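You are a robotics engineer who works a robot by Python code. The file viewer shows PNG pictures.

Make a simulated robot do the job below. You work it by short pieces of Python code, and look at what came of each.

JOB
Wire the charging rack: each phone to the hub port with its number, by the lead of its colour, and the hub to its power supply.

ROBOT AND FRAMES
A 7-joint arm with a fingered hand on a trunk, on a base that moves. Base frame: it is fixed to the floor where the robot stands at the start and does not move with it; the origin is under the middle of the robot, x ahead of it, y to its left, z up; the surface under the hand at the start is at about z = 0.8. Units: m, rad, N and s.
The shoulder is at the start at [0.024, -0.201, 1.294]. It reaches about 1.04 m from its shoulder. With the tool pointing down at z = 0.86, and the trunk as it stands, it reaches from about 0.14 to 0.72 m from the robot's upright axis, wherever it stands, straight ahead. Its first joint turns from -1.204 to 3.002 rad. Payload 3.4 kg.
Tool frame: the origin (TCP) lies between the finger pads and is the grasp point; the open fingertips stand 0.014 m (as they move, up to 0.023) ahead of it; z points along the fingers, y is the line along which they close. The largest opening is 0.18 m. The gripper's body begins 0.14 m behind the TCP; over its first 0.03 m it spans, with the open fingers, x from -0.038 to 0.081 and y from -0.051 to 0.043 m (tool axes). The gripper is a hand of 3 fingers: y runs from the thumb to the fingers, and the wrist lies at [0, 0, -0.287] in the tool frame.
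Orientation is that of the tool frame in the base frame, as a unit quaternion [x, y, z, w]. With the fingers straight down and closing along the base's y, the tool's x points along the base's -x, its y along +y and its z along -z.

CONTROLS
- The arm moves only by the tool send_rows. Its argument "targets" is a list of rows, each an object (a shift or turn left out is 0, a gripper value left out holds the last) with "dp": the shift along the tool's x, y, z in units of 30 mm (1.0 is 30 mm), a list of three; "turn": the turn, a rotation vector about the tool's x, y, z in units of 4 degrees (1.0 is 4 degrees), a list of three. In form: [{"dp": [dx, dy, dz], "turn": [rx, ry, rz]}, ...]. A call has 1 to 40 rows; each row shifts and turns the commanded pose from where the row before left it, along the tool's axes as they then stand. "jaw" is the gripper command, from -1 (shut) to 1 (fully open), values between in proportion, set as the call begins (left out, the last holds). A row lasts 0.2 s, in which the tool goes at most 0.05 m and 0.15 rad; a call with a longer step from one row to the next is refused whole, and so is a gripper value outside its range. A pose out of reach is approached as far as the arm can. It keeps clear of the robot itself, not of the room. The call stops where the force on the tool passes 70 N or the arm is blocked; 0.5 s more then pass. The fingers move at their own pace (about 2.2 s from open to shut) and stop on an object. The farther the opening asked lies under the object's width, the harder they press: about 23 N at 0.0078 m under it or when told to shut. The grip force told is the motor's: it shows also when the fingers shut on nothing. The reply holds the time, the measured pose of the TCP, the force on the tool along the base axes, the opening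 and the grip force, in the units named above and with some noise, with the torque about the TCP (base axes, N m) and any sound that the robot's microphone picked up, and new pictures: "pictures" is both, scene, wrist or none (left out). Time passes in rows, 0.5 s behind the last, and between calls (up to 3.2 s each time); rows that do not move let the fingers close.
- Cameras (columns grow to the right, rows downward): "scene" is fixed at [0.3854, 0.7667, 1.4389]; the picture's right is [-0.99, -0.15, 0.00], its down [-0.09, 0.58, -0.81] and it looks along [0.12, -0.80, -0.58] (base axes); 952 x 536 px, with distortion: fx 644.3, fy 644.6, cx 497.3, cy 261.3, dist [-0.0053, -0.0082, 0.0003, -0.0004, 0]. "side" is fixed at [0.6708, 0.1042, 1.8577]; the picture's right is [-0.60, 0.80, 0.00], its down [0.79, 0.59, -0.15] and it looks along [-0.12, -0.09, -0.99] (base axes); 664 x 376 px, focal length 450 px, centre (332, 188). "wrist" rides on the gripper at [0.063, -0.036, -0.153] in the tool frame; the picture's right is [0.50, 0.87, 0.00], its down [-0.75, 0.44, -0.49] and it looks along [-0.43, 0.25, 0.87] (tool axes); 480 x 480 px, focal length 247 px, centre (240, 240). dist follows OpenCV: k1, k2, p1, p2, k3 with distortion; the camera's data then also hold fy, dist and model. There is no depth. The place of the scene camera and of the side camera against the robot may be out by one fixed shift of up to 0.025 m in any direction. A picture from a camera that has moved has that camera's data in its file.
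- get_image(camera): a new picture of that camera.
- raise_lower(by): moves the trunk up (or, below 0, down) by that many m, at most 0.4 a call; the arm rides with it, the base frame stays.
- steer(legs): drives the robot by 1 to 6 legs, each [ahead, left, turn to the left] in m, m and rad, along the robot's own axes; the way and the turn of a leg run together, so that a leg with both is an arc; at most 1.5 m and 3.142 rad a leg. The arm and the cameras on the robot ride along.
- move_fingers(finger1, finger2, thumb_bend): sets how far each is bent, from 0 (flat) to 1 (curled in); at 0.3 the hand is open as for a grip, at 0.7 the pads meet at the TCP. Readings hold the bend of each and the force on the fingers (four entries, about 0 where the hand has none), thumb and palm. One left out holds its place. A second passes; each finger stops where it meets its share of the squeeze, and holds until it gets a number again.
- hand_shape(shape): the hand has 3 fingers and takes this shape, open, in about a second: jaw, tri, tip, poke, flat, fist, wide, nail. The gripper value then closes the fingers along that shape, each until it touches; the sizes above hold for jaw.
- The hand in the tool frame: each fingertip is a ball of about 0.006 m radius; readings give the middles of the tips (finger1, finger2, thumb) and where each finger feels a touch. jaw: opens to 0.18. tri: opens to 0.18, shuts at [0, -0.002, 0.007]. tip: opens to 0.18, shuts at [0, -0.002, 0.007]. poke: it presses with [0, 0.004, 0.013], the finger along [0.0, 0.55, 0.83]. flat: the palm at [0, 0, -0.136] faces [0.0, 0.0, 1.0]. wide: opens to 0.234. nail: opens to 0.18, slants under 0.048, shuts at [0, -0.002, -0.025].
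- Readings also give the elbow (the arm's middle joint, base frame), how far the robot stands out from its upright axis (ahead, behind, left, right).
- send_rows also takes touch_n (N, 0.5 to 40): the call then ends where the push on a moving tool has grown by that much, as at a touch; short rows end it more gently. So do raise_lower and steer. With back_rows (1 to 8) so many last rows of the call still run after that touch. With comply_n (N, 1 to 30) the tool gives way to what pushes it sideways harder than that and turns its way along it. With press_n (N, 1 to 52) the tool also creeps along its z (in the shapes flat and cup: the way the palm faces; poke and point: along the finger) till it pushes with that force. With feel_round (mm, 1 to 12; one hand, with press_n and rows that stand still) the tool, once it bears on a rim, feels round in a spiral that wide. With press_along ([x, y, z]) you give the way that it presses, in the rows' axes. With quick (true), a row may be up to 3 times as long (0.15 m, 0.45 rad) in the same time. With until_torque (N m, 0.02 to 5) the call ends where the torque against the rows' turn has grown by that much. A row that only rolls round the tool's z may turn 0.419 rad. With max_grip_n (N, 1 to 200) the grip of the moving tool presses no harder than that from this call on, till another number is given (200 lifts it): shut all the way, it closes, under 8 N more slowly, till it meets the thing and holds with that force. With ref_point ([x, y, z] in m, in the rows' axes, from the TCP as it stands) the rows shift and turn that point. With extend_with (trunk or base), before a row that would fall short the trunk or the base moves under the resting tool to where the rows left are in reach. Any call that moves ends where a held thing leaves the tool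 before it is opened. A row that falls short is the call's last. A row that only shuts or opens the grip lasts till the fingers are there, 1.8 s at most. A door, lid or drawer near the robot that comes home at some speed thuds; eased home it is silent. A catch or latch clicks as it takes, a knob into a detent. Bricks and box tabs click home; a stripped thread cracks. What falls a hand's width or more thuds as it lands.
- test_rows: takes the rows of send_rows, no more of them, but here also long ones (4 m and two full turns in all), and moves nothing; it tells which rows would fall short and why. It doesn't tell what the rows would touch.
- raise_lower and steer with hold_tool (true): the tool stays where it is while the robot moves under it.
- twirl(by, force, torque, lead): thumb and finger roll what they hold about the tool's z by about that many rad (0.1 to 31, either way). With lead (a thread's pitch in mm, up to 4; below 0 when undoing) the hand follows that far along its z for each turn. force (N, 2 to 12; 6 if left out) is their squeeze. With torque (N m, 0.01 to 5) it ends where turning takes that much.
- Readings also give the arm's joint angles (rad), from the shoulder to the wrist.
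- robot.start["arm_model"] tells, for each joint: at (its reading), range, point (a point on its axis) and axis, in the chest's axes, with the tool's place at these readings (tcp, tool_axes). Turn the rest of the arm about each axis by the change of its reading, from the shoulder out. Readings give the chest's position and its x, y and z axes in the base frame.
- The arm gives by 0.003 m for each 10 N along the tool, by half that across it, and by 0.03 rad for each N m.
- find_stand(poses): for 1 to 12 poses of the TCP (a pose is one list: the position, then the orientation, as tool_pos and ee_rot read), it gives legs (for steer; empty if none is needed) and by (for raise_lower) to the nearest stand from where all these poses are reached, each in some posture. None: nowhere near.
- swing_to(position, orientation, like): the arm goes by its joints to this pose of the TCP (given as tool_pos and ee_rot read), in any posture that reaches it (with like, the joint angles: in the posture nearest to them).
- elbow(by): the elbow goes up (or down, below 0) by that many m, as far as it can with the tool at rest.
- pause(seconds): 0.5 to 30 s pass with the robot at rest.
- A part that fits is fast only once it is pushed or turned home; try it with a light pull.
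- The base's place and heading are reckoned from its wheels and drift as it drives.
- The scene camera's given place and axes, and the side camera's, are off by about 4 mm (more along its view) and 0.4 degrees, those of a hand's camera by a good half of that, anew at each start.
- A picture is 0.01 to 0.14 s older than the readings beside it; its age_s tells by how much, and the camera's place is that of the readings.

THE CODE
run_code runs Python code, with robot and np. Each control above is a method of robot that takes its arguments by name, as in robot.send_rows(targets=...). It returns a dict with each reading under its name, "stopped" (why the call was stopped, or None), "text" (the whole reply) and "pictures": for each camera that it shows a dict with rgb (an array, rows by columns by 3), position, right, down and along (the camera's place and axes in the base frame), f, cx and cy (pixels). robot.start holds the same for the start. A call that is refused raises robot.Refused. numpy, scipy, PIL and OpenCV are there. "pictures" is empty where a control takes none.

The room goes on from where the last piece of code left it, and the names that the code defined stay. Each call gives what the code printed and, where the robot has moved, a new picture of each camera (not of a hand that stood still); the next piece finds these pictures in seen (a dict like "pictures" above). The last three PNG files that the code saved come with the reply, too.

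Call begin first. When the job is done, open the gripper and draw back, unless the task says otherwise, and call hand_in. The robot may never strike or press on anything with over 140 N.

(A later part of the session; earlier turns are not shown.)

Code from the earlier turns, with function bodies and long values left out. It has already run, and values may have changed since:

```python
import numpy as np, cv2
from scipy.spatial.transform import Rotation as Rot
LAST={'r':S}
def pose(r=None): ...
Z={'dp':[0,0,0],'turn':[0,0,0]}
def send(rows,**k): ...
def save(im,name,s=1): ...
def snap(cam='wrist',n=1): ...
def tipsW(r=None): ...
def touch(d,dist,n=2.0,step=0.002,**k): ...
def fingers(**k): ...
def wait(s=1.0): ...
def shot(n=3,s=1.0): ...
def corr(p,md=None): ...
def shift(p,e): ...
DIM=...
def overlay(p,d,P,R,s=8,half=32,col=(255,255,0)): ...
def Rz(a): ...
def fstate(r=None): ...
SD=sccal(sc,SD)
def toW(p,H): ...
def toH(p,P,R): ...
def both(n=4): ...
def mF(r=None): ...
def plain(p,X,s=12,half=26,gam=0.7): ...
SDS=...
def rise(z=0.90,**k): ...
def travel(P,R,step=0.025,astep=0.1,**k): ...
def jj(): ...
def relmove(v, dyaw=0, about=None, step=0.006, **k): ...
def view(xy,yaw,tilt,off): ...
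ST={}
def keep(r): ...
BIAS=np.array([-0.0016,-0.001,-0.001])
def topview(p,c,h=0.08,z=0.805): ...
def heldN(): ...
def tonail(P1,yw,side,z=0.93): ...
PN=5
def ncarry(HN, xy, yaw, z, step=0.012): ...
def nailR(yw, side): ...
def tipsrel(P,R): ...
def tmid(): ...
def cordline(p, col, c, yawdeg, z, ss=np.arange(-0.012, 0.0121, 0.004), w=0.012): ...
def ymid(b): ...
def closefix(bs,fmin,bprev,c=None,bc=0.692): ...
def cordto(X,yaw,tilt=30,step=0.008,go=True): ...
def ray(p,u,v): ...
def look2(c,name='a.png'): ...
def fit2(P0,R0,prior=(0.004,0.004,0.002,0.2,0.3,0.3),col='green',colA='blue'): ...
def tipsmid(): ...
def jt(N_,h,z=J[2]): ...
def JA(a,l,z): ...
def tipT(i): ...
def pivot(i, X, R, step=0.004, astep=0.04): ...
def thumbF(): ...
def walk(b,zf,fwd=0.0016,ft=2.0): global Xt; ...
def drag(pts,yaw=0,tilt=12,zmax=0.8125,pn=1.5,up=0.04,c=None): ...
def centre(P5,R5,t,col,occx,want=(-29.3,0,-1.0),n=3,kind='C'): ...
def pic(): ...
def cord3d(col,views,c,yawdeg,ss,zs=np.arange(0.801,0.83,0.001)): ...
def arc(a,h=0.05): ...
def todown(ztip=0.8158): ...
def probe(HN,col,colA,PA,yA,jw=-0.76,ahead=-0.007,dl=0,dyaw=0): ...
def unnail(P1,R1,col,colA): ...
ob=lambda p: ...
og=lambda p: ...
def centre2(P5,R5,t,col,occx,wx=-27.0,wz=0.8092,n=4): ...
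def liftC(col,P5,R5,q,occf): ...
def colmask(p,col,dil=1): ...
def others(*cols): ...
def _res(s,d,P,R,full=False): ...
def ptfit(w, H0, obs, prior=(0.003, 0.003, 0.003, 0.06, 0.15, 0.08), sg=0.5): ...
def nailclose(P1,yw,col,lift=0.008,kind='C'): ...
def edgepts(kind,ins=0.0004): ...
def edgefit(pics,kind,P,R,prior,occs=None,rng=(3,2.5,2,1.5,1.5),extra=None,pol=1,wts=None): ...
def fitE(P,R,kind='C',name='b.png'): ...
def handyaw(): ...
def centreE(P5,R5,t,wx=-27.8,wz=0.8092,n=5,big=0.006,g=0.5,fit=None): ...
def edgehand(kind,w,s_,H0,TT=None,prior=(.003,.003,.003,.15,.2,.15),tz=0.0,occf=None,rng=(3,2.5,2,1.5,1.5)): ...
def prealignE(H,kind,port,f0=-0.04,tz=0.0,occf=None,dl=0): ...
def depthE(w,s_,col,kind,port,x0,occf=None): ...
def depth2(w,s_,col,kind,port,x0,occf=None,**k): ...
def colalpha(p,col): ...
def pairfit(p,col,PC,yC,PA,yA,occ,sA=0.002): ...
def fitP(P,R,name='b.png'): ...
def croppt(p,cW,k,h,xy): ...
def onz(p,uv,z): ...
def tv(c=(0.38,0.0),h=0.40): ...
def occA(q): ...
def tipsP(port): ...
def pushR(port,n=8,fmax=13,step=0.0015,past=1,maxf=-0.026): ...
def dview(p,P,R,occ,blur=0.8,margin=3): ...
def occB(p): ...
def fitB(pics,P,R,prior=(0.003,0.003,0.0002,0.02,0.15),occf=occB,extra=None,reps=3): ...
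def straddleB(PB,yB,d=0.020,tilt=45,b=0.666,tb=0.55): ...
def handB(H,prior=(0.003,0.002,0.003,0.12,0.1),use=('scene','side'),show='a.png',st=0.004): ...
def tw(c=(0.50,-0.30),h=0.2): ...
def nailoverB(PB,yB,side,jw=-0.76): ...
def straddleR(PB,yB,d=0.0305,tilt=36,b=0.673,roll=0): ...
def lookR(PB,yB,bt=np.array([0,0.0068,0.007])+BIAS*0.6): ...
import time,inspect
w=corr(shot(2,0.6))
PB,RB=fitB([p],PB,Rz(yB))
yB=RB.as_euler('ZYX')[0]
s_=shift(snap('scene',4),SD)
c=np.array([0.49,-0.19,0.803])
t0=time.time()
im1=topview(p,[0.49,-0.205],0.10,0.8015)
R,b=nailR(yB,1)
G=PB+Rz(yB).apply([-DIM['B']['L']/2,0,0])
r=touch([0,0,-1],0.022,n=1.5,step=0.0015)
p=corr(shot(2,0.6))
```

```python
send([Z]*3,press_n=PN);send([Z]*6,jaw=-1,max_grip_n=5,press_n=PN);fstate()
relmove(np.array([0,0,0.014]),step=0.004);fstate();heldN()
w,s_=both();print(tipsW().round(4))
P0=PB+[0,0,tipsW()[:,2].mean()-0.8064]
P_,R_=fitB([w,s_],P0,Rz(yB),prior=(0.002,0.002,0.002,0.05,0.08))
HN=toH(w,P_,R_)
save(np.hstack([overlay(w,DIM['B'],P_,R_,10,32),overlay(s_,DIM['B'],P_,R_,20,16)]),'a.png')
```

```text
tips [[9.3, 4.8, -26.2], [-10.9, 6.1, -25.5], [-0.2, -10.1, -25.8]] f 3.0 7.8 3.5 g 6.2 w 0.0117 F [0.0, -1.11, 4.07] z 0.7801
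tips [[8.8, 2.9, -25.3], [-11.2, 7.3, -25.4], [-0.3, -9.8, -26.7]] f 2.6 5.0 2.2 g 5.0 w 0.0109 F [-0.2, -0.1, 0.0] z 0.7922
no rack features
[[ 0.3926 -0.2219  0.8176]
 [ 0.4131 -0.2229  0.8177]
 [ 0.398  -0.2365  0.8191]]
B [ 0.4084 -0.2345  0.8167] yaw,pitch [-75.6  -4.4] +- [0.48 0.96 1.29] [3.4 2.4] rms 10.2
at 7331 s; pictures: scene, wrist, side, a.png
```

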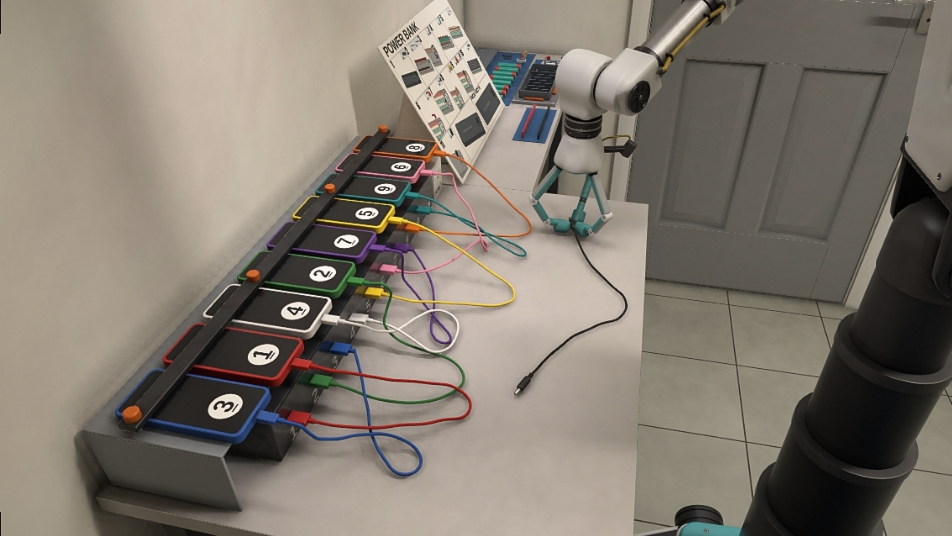

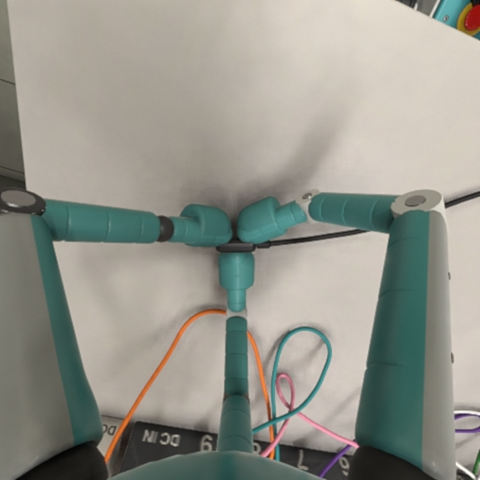

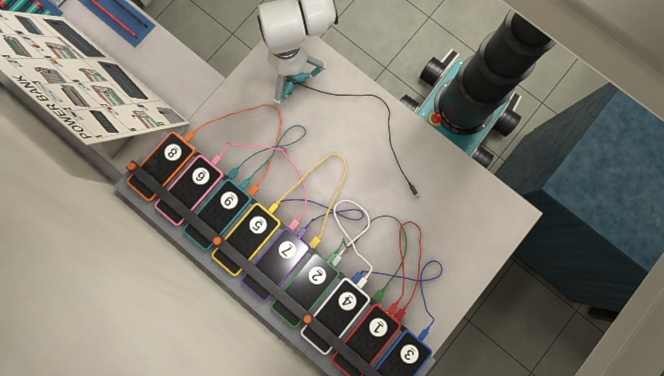

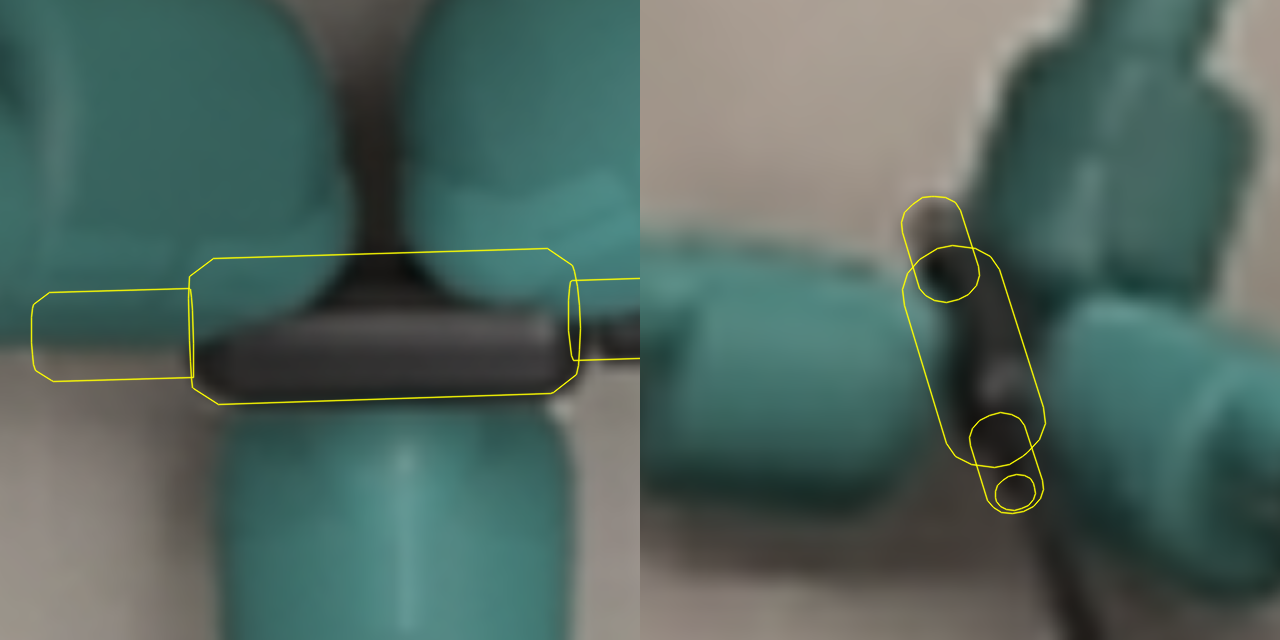

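```python
HN=toH(w,P_,Rz(np.radians(-75.6)))
for xy,yw in [((0.415,-0.225),-50),((0.43,-0.22),-20),((0.45,-0.215),8),((0.475,-0.215),10),((0.4855,-0.2158),-3)]:
    ncarry(HN,xy,yw,0.8145)
p=corr(shot(2,0.6));P0,R0=toW(p,HN);print(P0.round(4),R0.as_euler('ZYX',degrees=True).round(1))
s_=shift(snap('scene',4),SD)
save(np.hstack([topview(p,[0.48,-0.215],0.08,0.8015),overlay(p,DIM['B'],P0,R0,10,32),overlay(s_,DIM['B'],P0,R0,10,32)]),'a.png')
```

```text
tips [[9.0, 2.7, -26.5], [-11.7, 6.9, -25.1], [-0.3, -9.8, -26.7]] f 2.7 5.2 2.5 g 5.1 w 0.0107 F [0.4, -0.3, -1.1] z 0.7912
tips [[7.9, 3.3, -25.9], [-10.8, 6.0, -25.1], [0.2, -10.0, -26.1]] f 2.9 5.5 2.6 g 4.6 w 0.0107 F [0.6, 0.1, -0.2] z 0.7904
tips [[7.8, 3.0, -27.3], [-10.8, 6.0, -25.1], [0.2, -10.0, -26.1]] f 2.8 5.4 2.5 g 5.1 w 0.0107 F [0.3, 0.8, -0.2] z 0.791
tips [[8.1, 3.2, -25.5], [-10.8, 6.0, -25.1], [0.2, -10.0, -26.1]] f 2.7 5.6 2.8 g 5.6 w 0.0101 F [-0.1, -0.8, -0.2] z 0.7912
tips [[8.1, 3.2, -25.5], [-11.9, 6.0, -25.0], [0.2, -10.0, -26.1]] f 2.8 5.6 2.8 g 4.5 w 0.0107 F [0.3, 0.0, 0.4] z 0.7895
[ 0.4873 -0.2146  0.813 ] [-3.   0.1  0.1]
at 7344 s; pictures: scene, wrist, side, a.png
```

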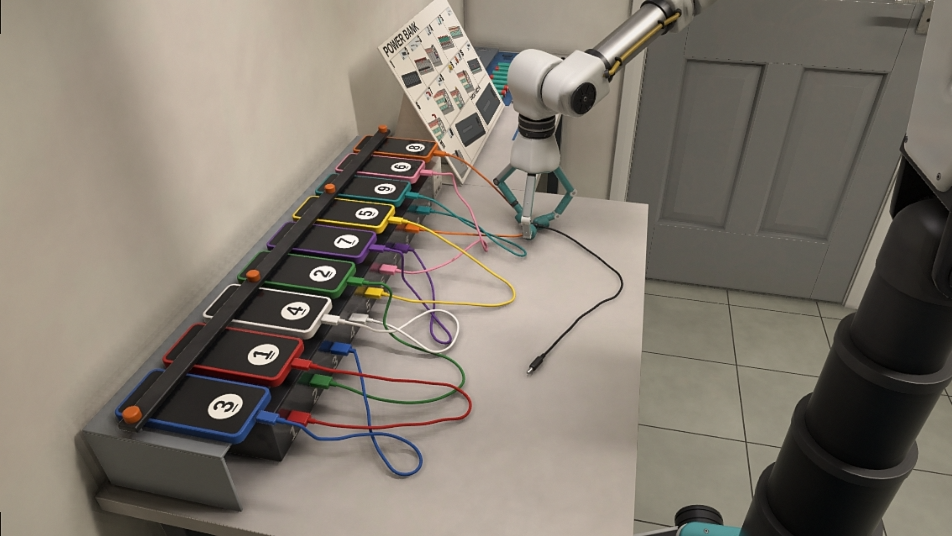

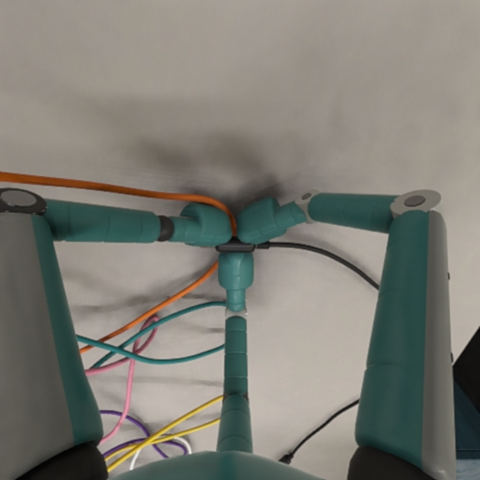

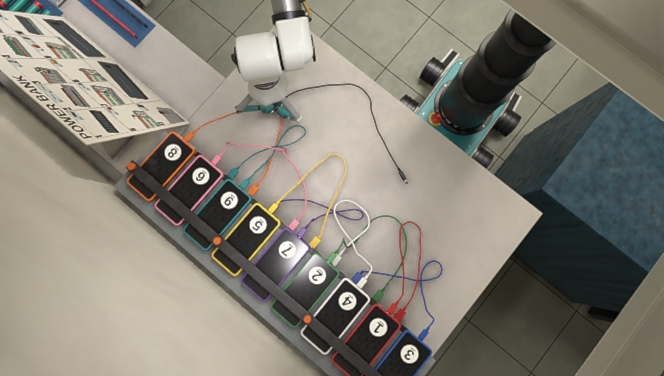

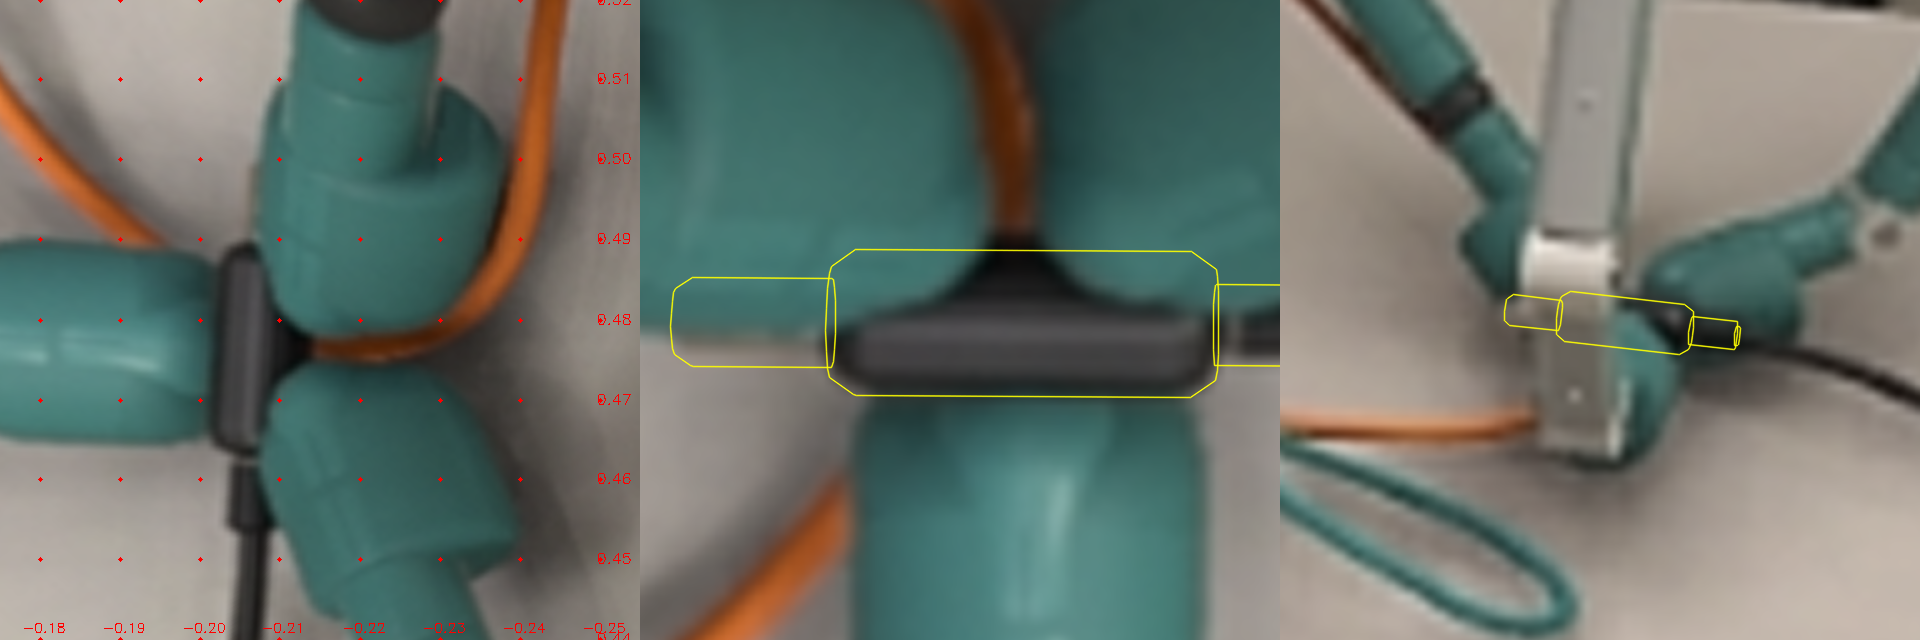

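```python
ncarry(HN,(0.4865,-0.2125),-12,0.8130)
ST['F0']=mF(wait(0.6))
r=touch([0,0,-1],0.004,n=0.8,step=0.001);print(r['stopped'],tipsW()[:,2].round(4),mF(wait(0.5))-ST['F0'])
ims=[]
for j in [-0.80,-0.76,-0.70]:
    send([Z]*3,jaw=j);fstate();p=corr(shot(1,0.5));ims.append(plain(p,[0.476,-0.213,0.808],6,53)[:636,:636])
save(np.hstack(ims),'a.png')
```

```text
tips [[8.1, 3.2, -25.5], [-11.9, 6.0, -25.0], [0.2, -10.0, -26.1]] f 2.7 5.7 3.0 g 5.4 w 0.0107 F [-0.1, -0.7, -0.4] z 0.7909
None [0.8125 0.812  0.8131] [-0.0484  0.1475  0.23  ]
tips [[14.0, 7.9, -23.4], [-13.8, 8.0, -24.9], [0.0, -14.8, -24.2]] f 0.1 0.0 0.0 g 0.1 w 0.0178 F [0.21, 0.12, 0.13] z 0.7871
tips [[15.7, 9.0, -24.4], [-14.4, 8.8, -24.7], [-0.6, -17.4, -23.9]] f 0.1 0.0 0.0 g 0.1 w 0.0207 F [-0.16, -0.02, 0.11] z 0.7871
tips [[18.5, 10.5, -23.9], [-17.5, 10.3, -23.8], [-0.1, -19.9, -24.1]] f 0.0 0.0 0.0 g 0.0 w 0.0265 F [-0.2, -0.09, 0.04] z 0.7871
at 7353 s; pictures: scene, wrist, side, a.png
```

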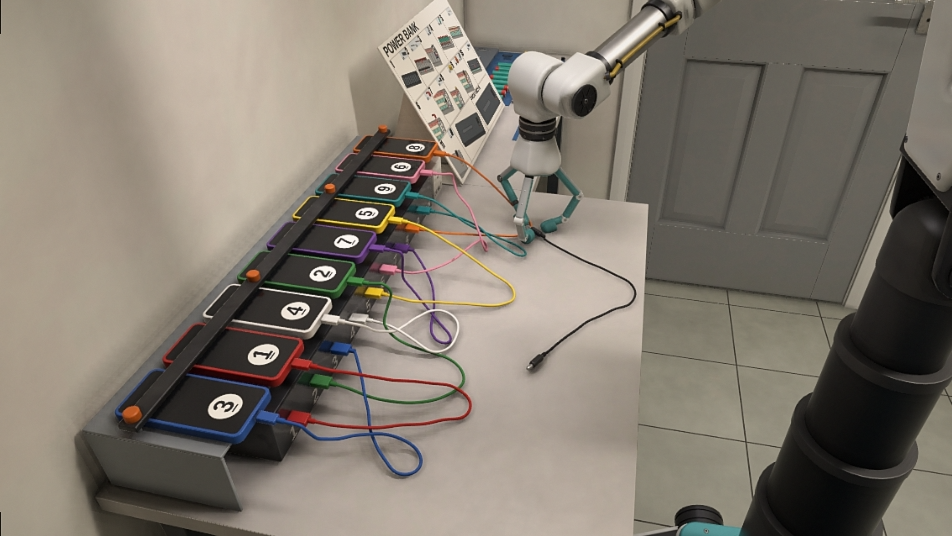

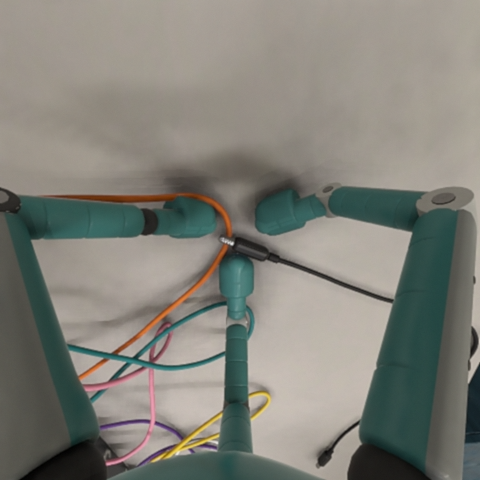

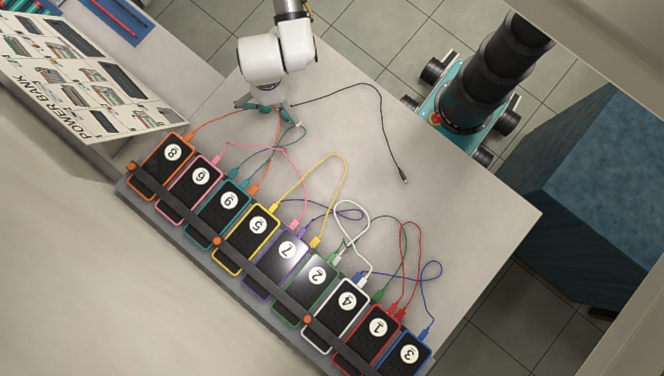

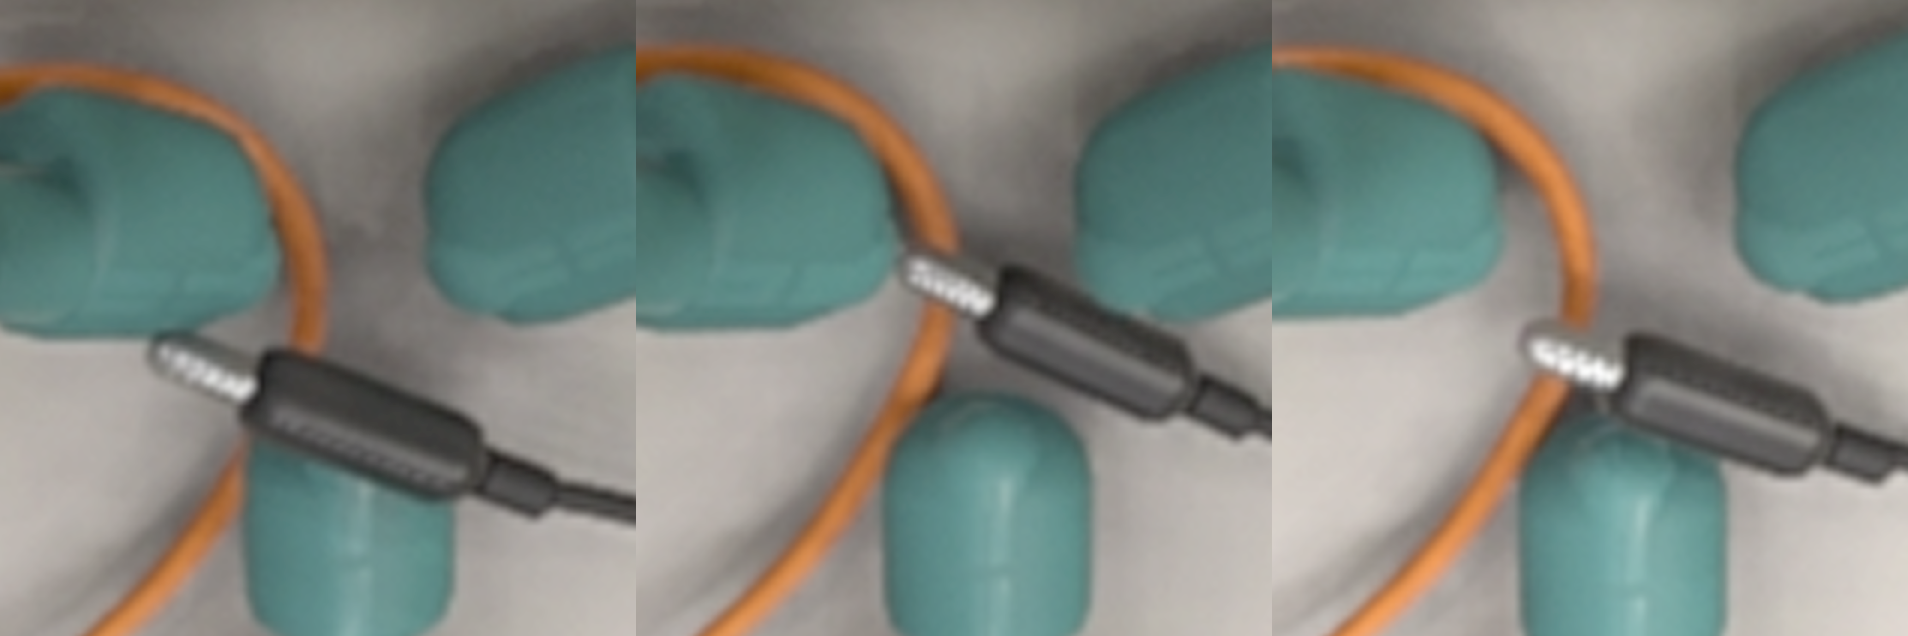

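```python
wait(1.5)
w,s_=both();sd=shift(snap('side',4),SDS)
c=np.array([0.46,-0.205,0.815])
save(np.hstack([plain(w,c,6,53)[:636,:636],plain(s_,c,10,32)[:636,:636],plain(sd,c,10,32)[:636,:636]]),'a.png')
save(plain(s_,[0.40,-0.1,0.81],4,130),'b.png')
```

```text
no rack features
at 7357 s; pictures: scene, wrist, side, a.png, b.png
```

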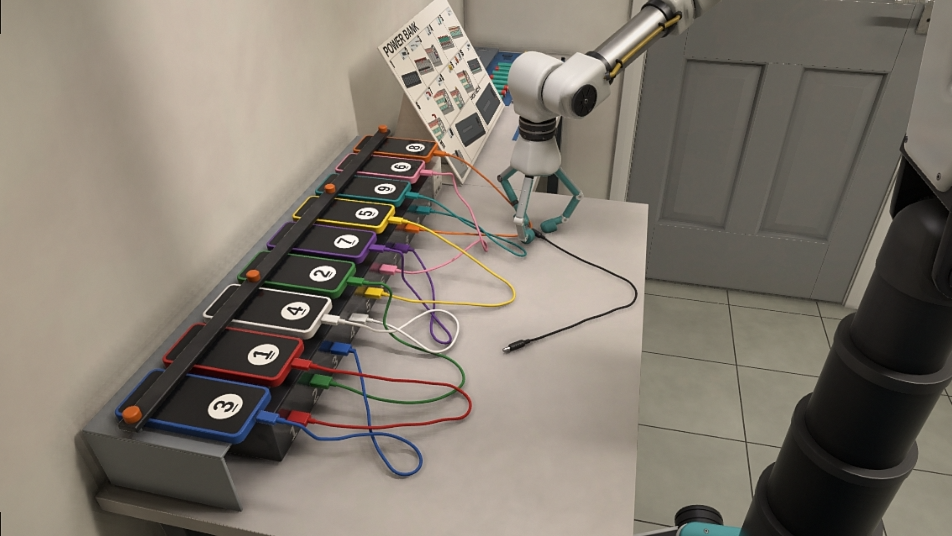

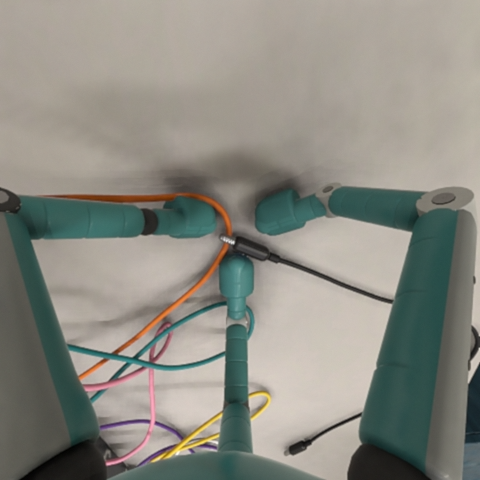

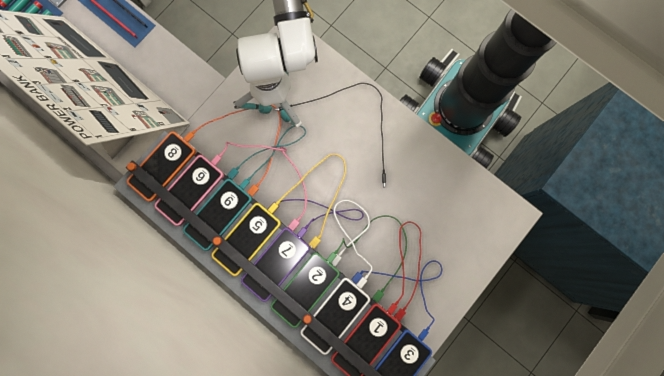

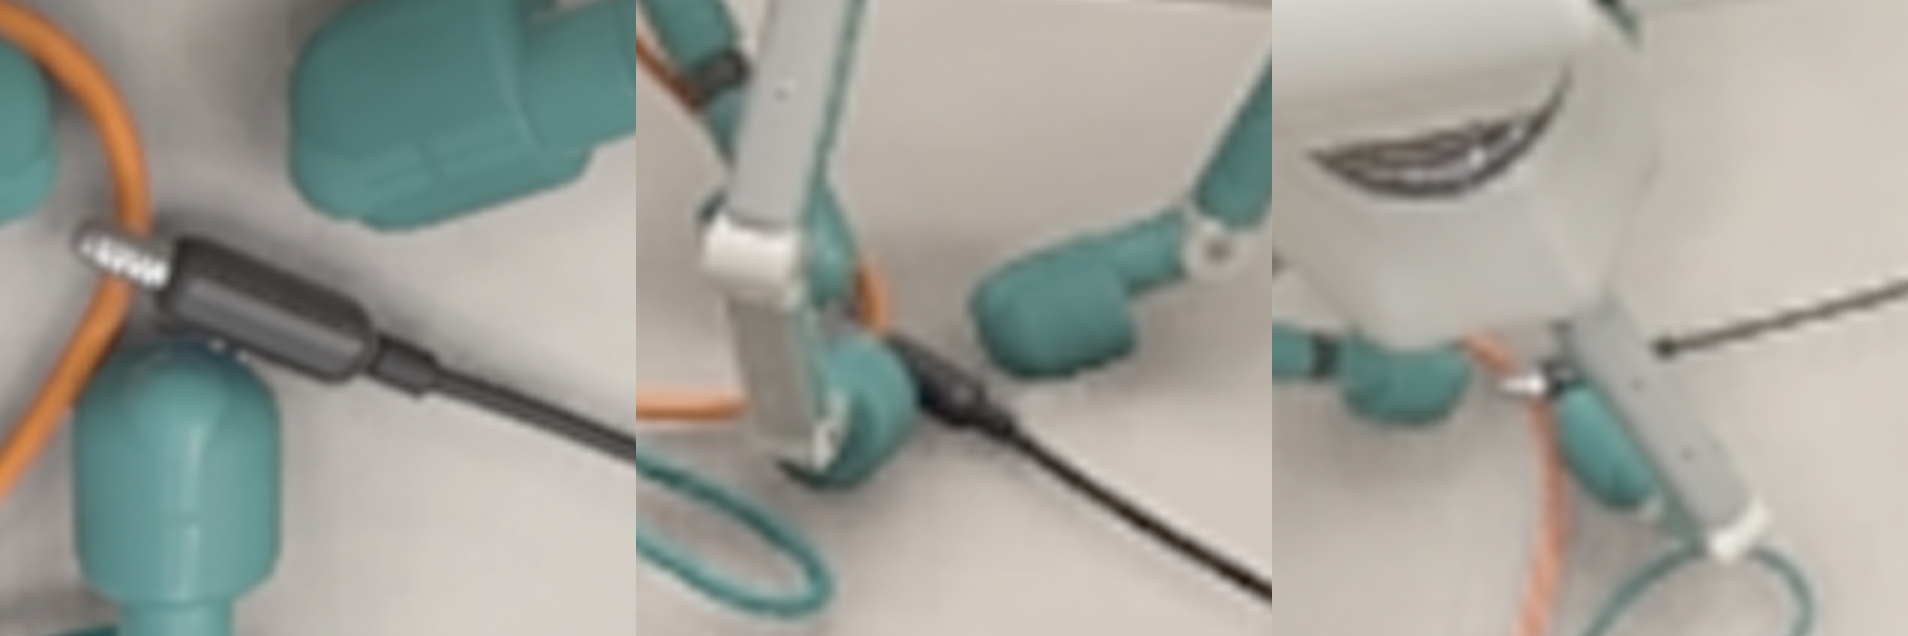

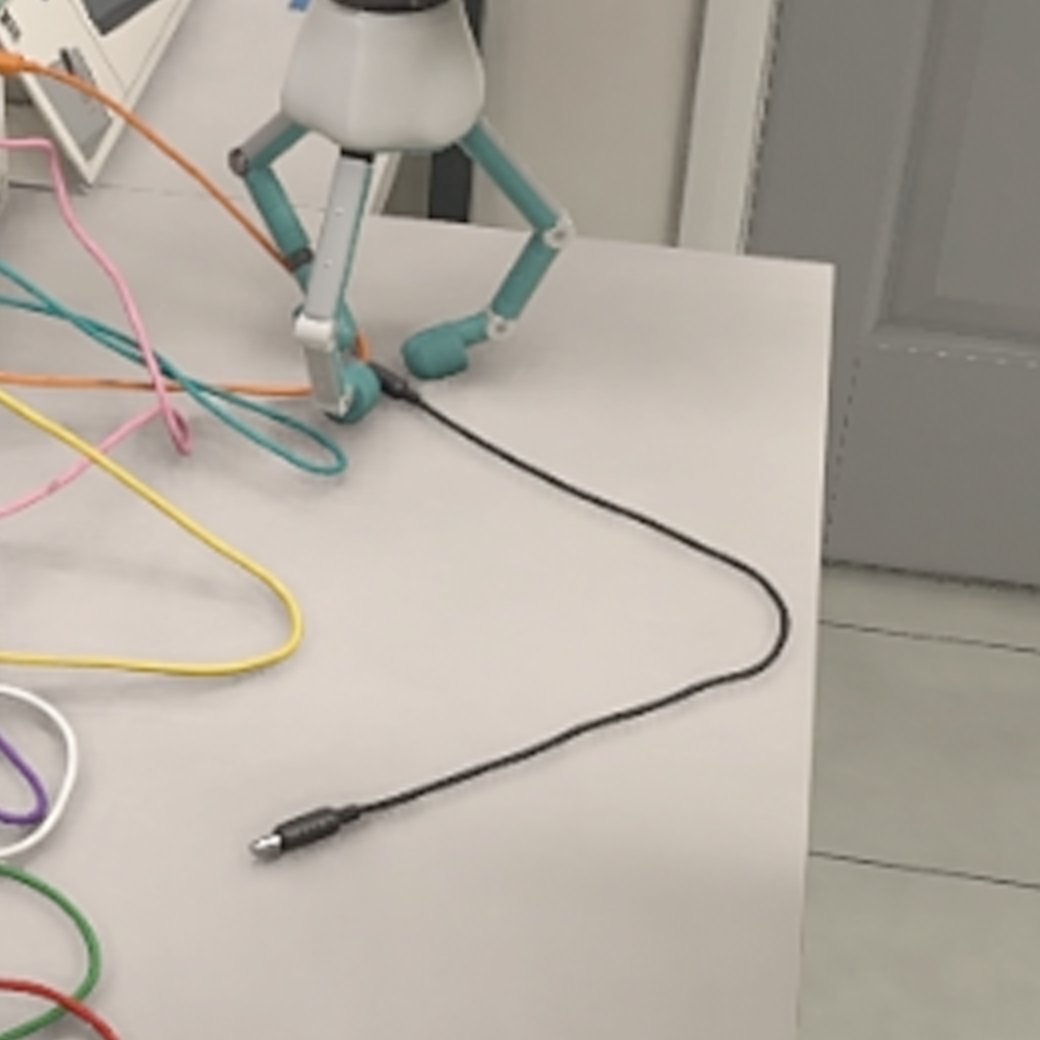

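```python
send([Z]*4,jaw=-0.62);p1=corr(shot(1,0.6))
relmove(np.array([0,0,0.004]),step=0.002);relmove(np.array([0,0,0.03]),step=0.004);wait(1.0)
w,s_=both();sd=shift(snap('side',4),SDS)
c=np.array([0.465,-0.21,0.807])
save(np.hstack([plain(p1,c,6,53)[:636,:636],topview(w,c,0.08,0.807)[:636,:636],plain(s_,c,10,32)[:636,:636]]),'a.png')
```

```text
no rack features
at 7363 s; pictures: scene, wrist, side, a.png
```

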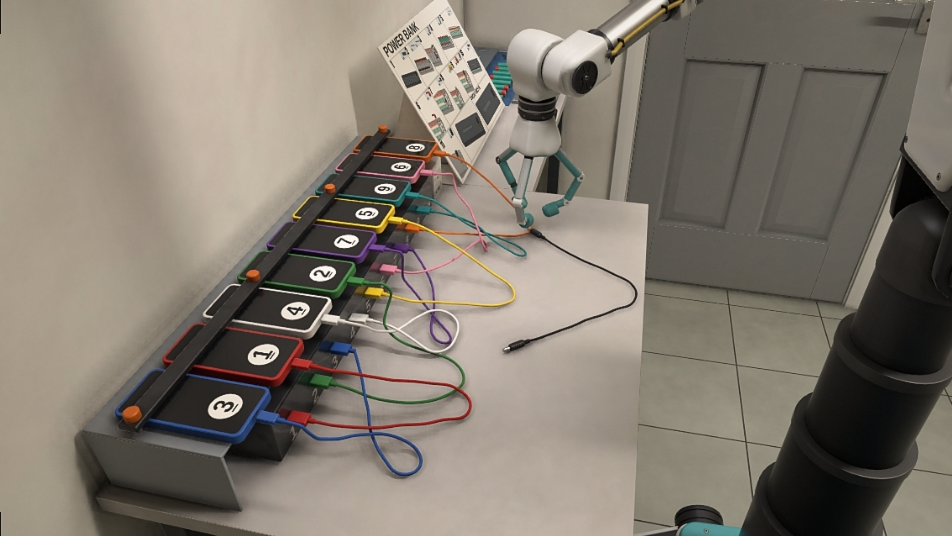

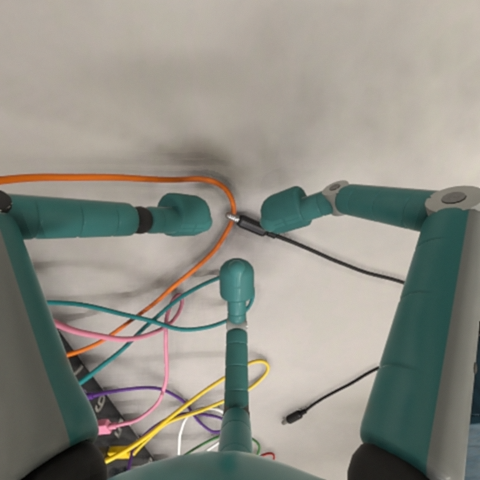

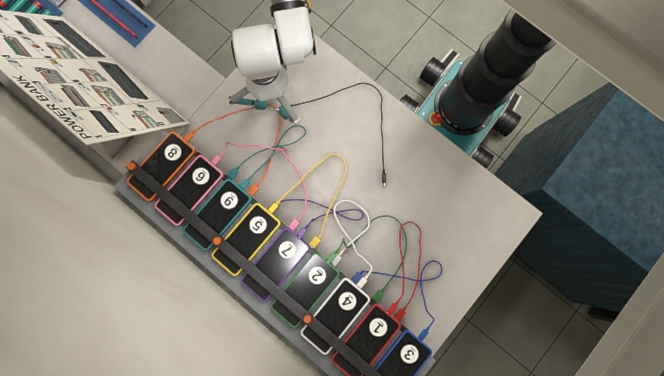

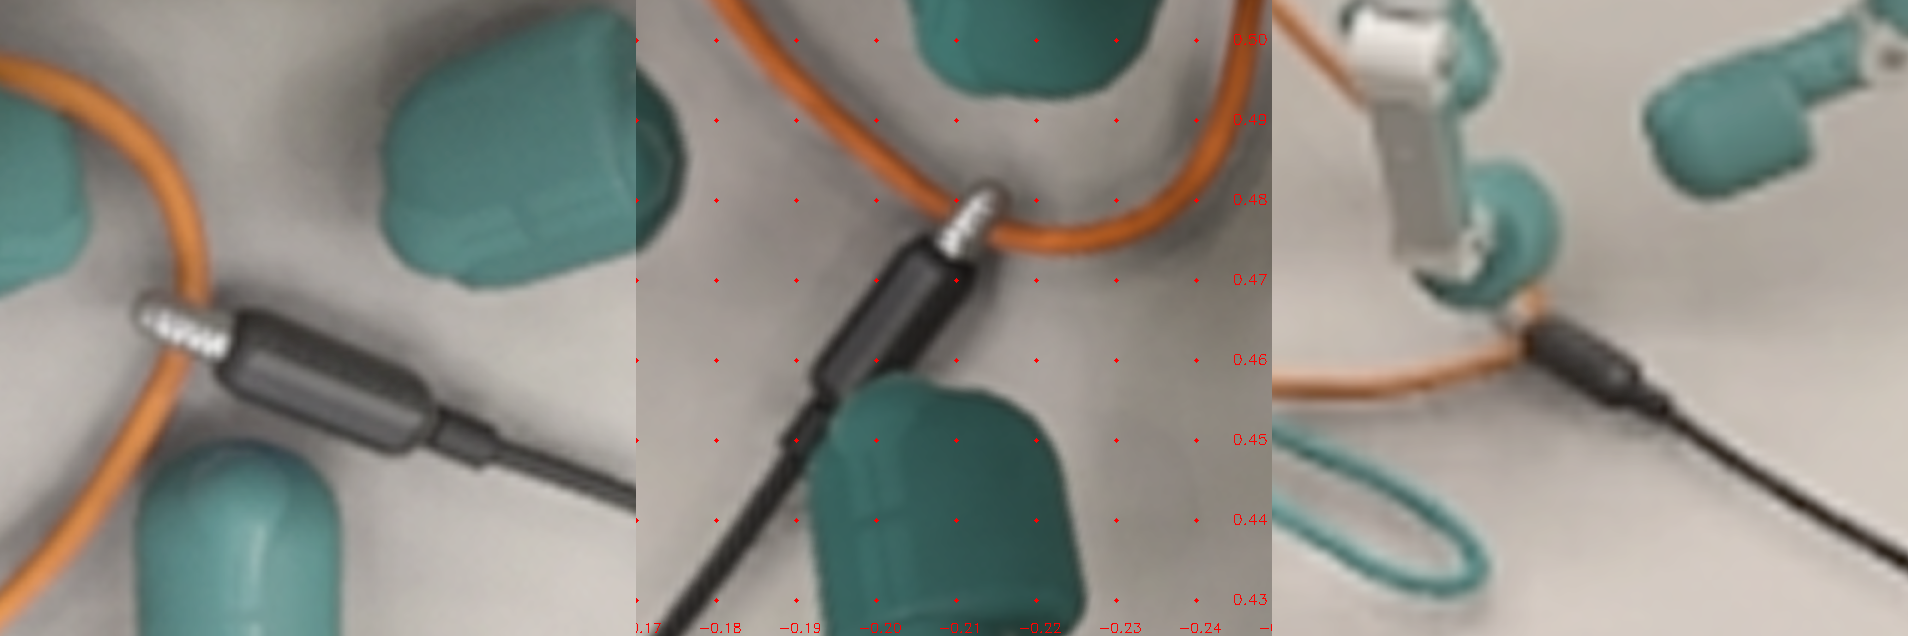

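```python
PB=np.array([0.4725,-0.2085,0.8065]);yB=np.radians(-36)
rise(0.87)
keep(robot.hand_shape(shape='jaw'));send([Z],max_grip_n=24)
for i in range(3):
    fingers(finger1=0.666,finger2=0.666,thumb_bend=0.0)
    if LAST['r']['bend'][2]<0.02: break
p=view(PB[:2],-36,38,(-0.05,0.045,0.06));s_=shift(snap('scene',6),SD)
P_,R_=fitB([p,s_],PB,Rz(yB),prior=(0.003,0.003,0.003,0.1,0.15),reps=4)
save(np.hstack([overlay(p,DIM['B'],P_,R_,10,32),overlay(s_,DIM['B'],P_,R_,20,16)]),'a.png');jj()
```

```text
B [ 0.476  -0.2073  0.8068] yaw,pitch [-34.9  -8.7] +- [0.49 0.31 1.02] [2.7 1. ] rms 8.1
q [0.6, 1.01, -1.59, 2.22, 0.02, -1.58, -1.05] elbow [0.17, -0.35, 1.19]
at 7370 s; pictures: scene, wrist, side, a.png
```

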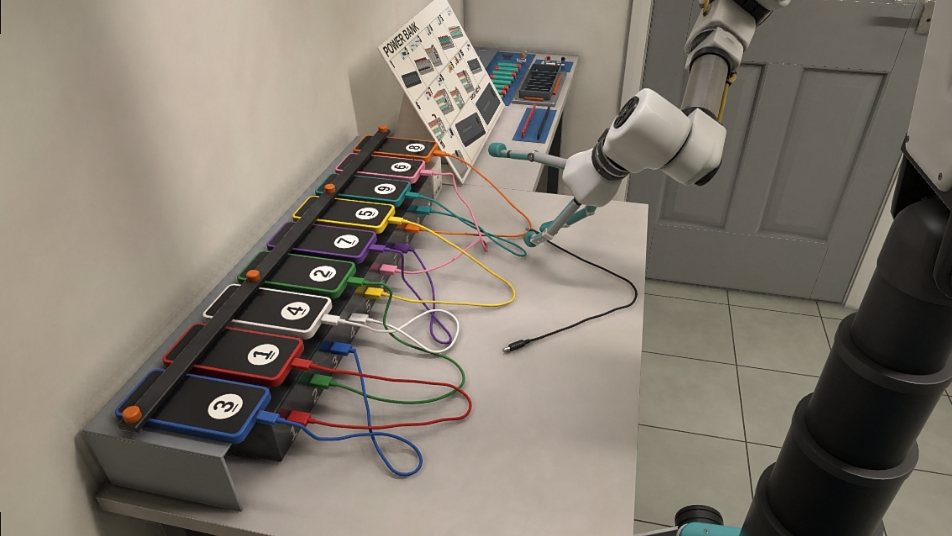

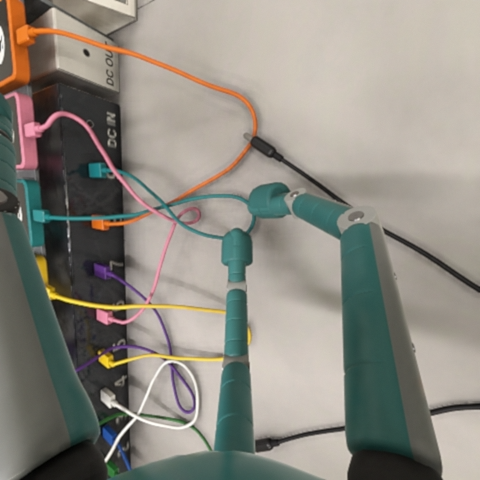

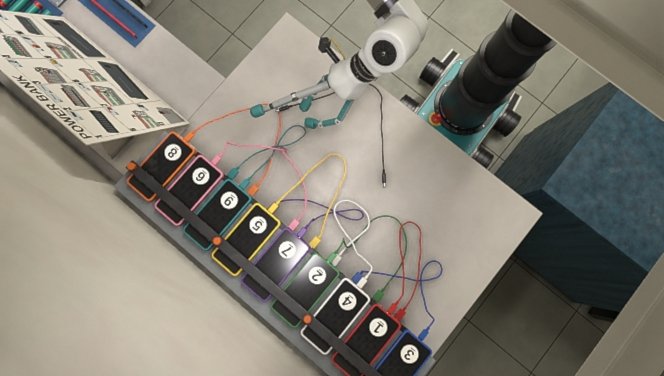

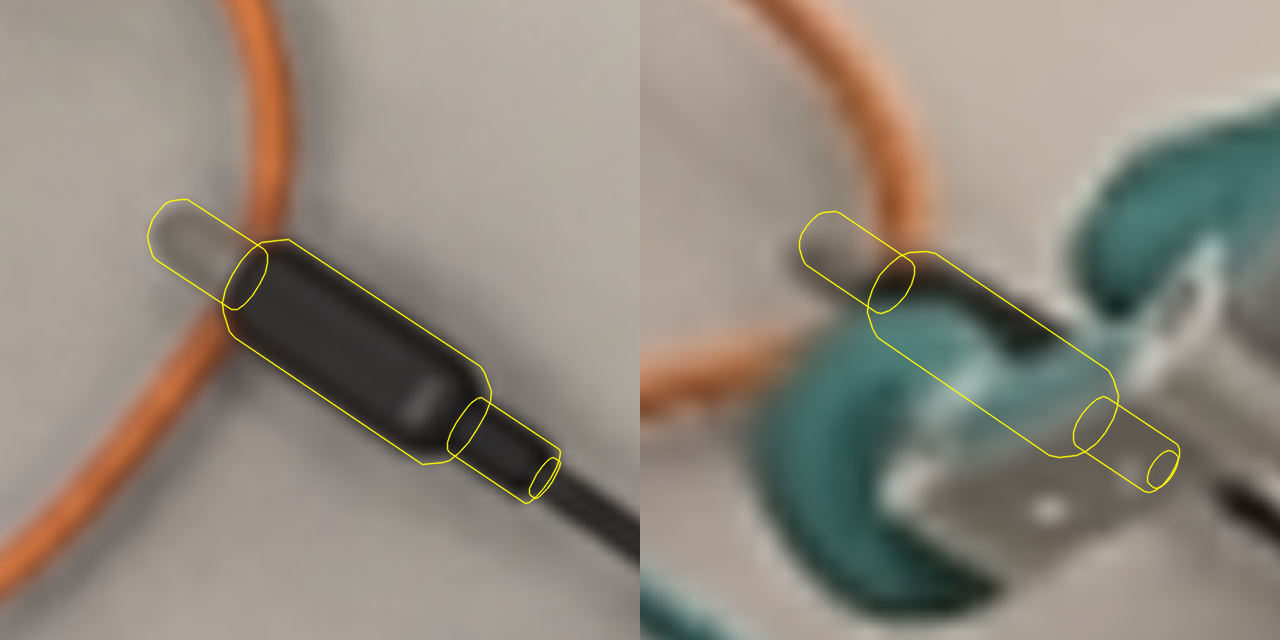

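```python
p2=view(PB[:2],-36,25,(-0.05,-0.03,0.06));s_=shift(snap('scene',6),SD)
P_,R_=fitB([p,p2,s_],np.array([0.475,-0.208,0.8058]),Rz(yB)*Rot.from_rotvec([0,-0.06,0]),prior=(0.003,0.003,0.001,0.03,0.15),reps=4)
save(np.hstack([overlay(p,DIM['B'],P_,R_,10,32),overlay(p2,DIM['B'],P_,R_,10,32),overlay(s_,DIM['B'],P_,R_,20,16)]),'b.png')
PB=P_.copy();yB=R_.as_euler('ZYX')[0]
straddleR(PB,yB,d=0.0175,tilt=24,b=0.668)
```

```text
B [ 0.4766 -0.2075  0.8053] yaw,pitch [-34.4  -3.3] +- [0.13 0.11 0.19] [0.6 0.3] rms 3.7
off [-1.3 -1.7  0. ]
off [ 1.9 -0.7  0. ]
off [ 1.9 -0.9  0. ]
down True [0.8079 0.8089 0.8872] [0.9, 0.0]
mid in plug frame [-18.    1.4   4.3] F [-0.1  0.3  0.3] [0.0, 0.4] roll -0.4
at 7383 s; pictures: scene, wrist, side, b.png, a.png
```

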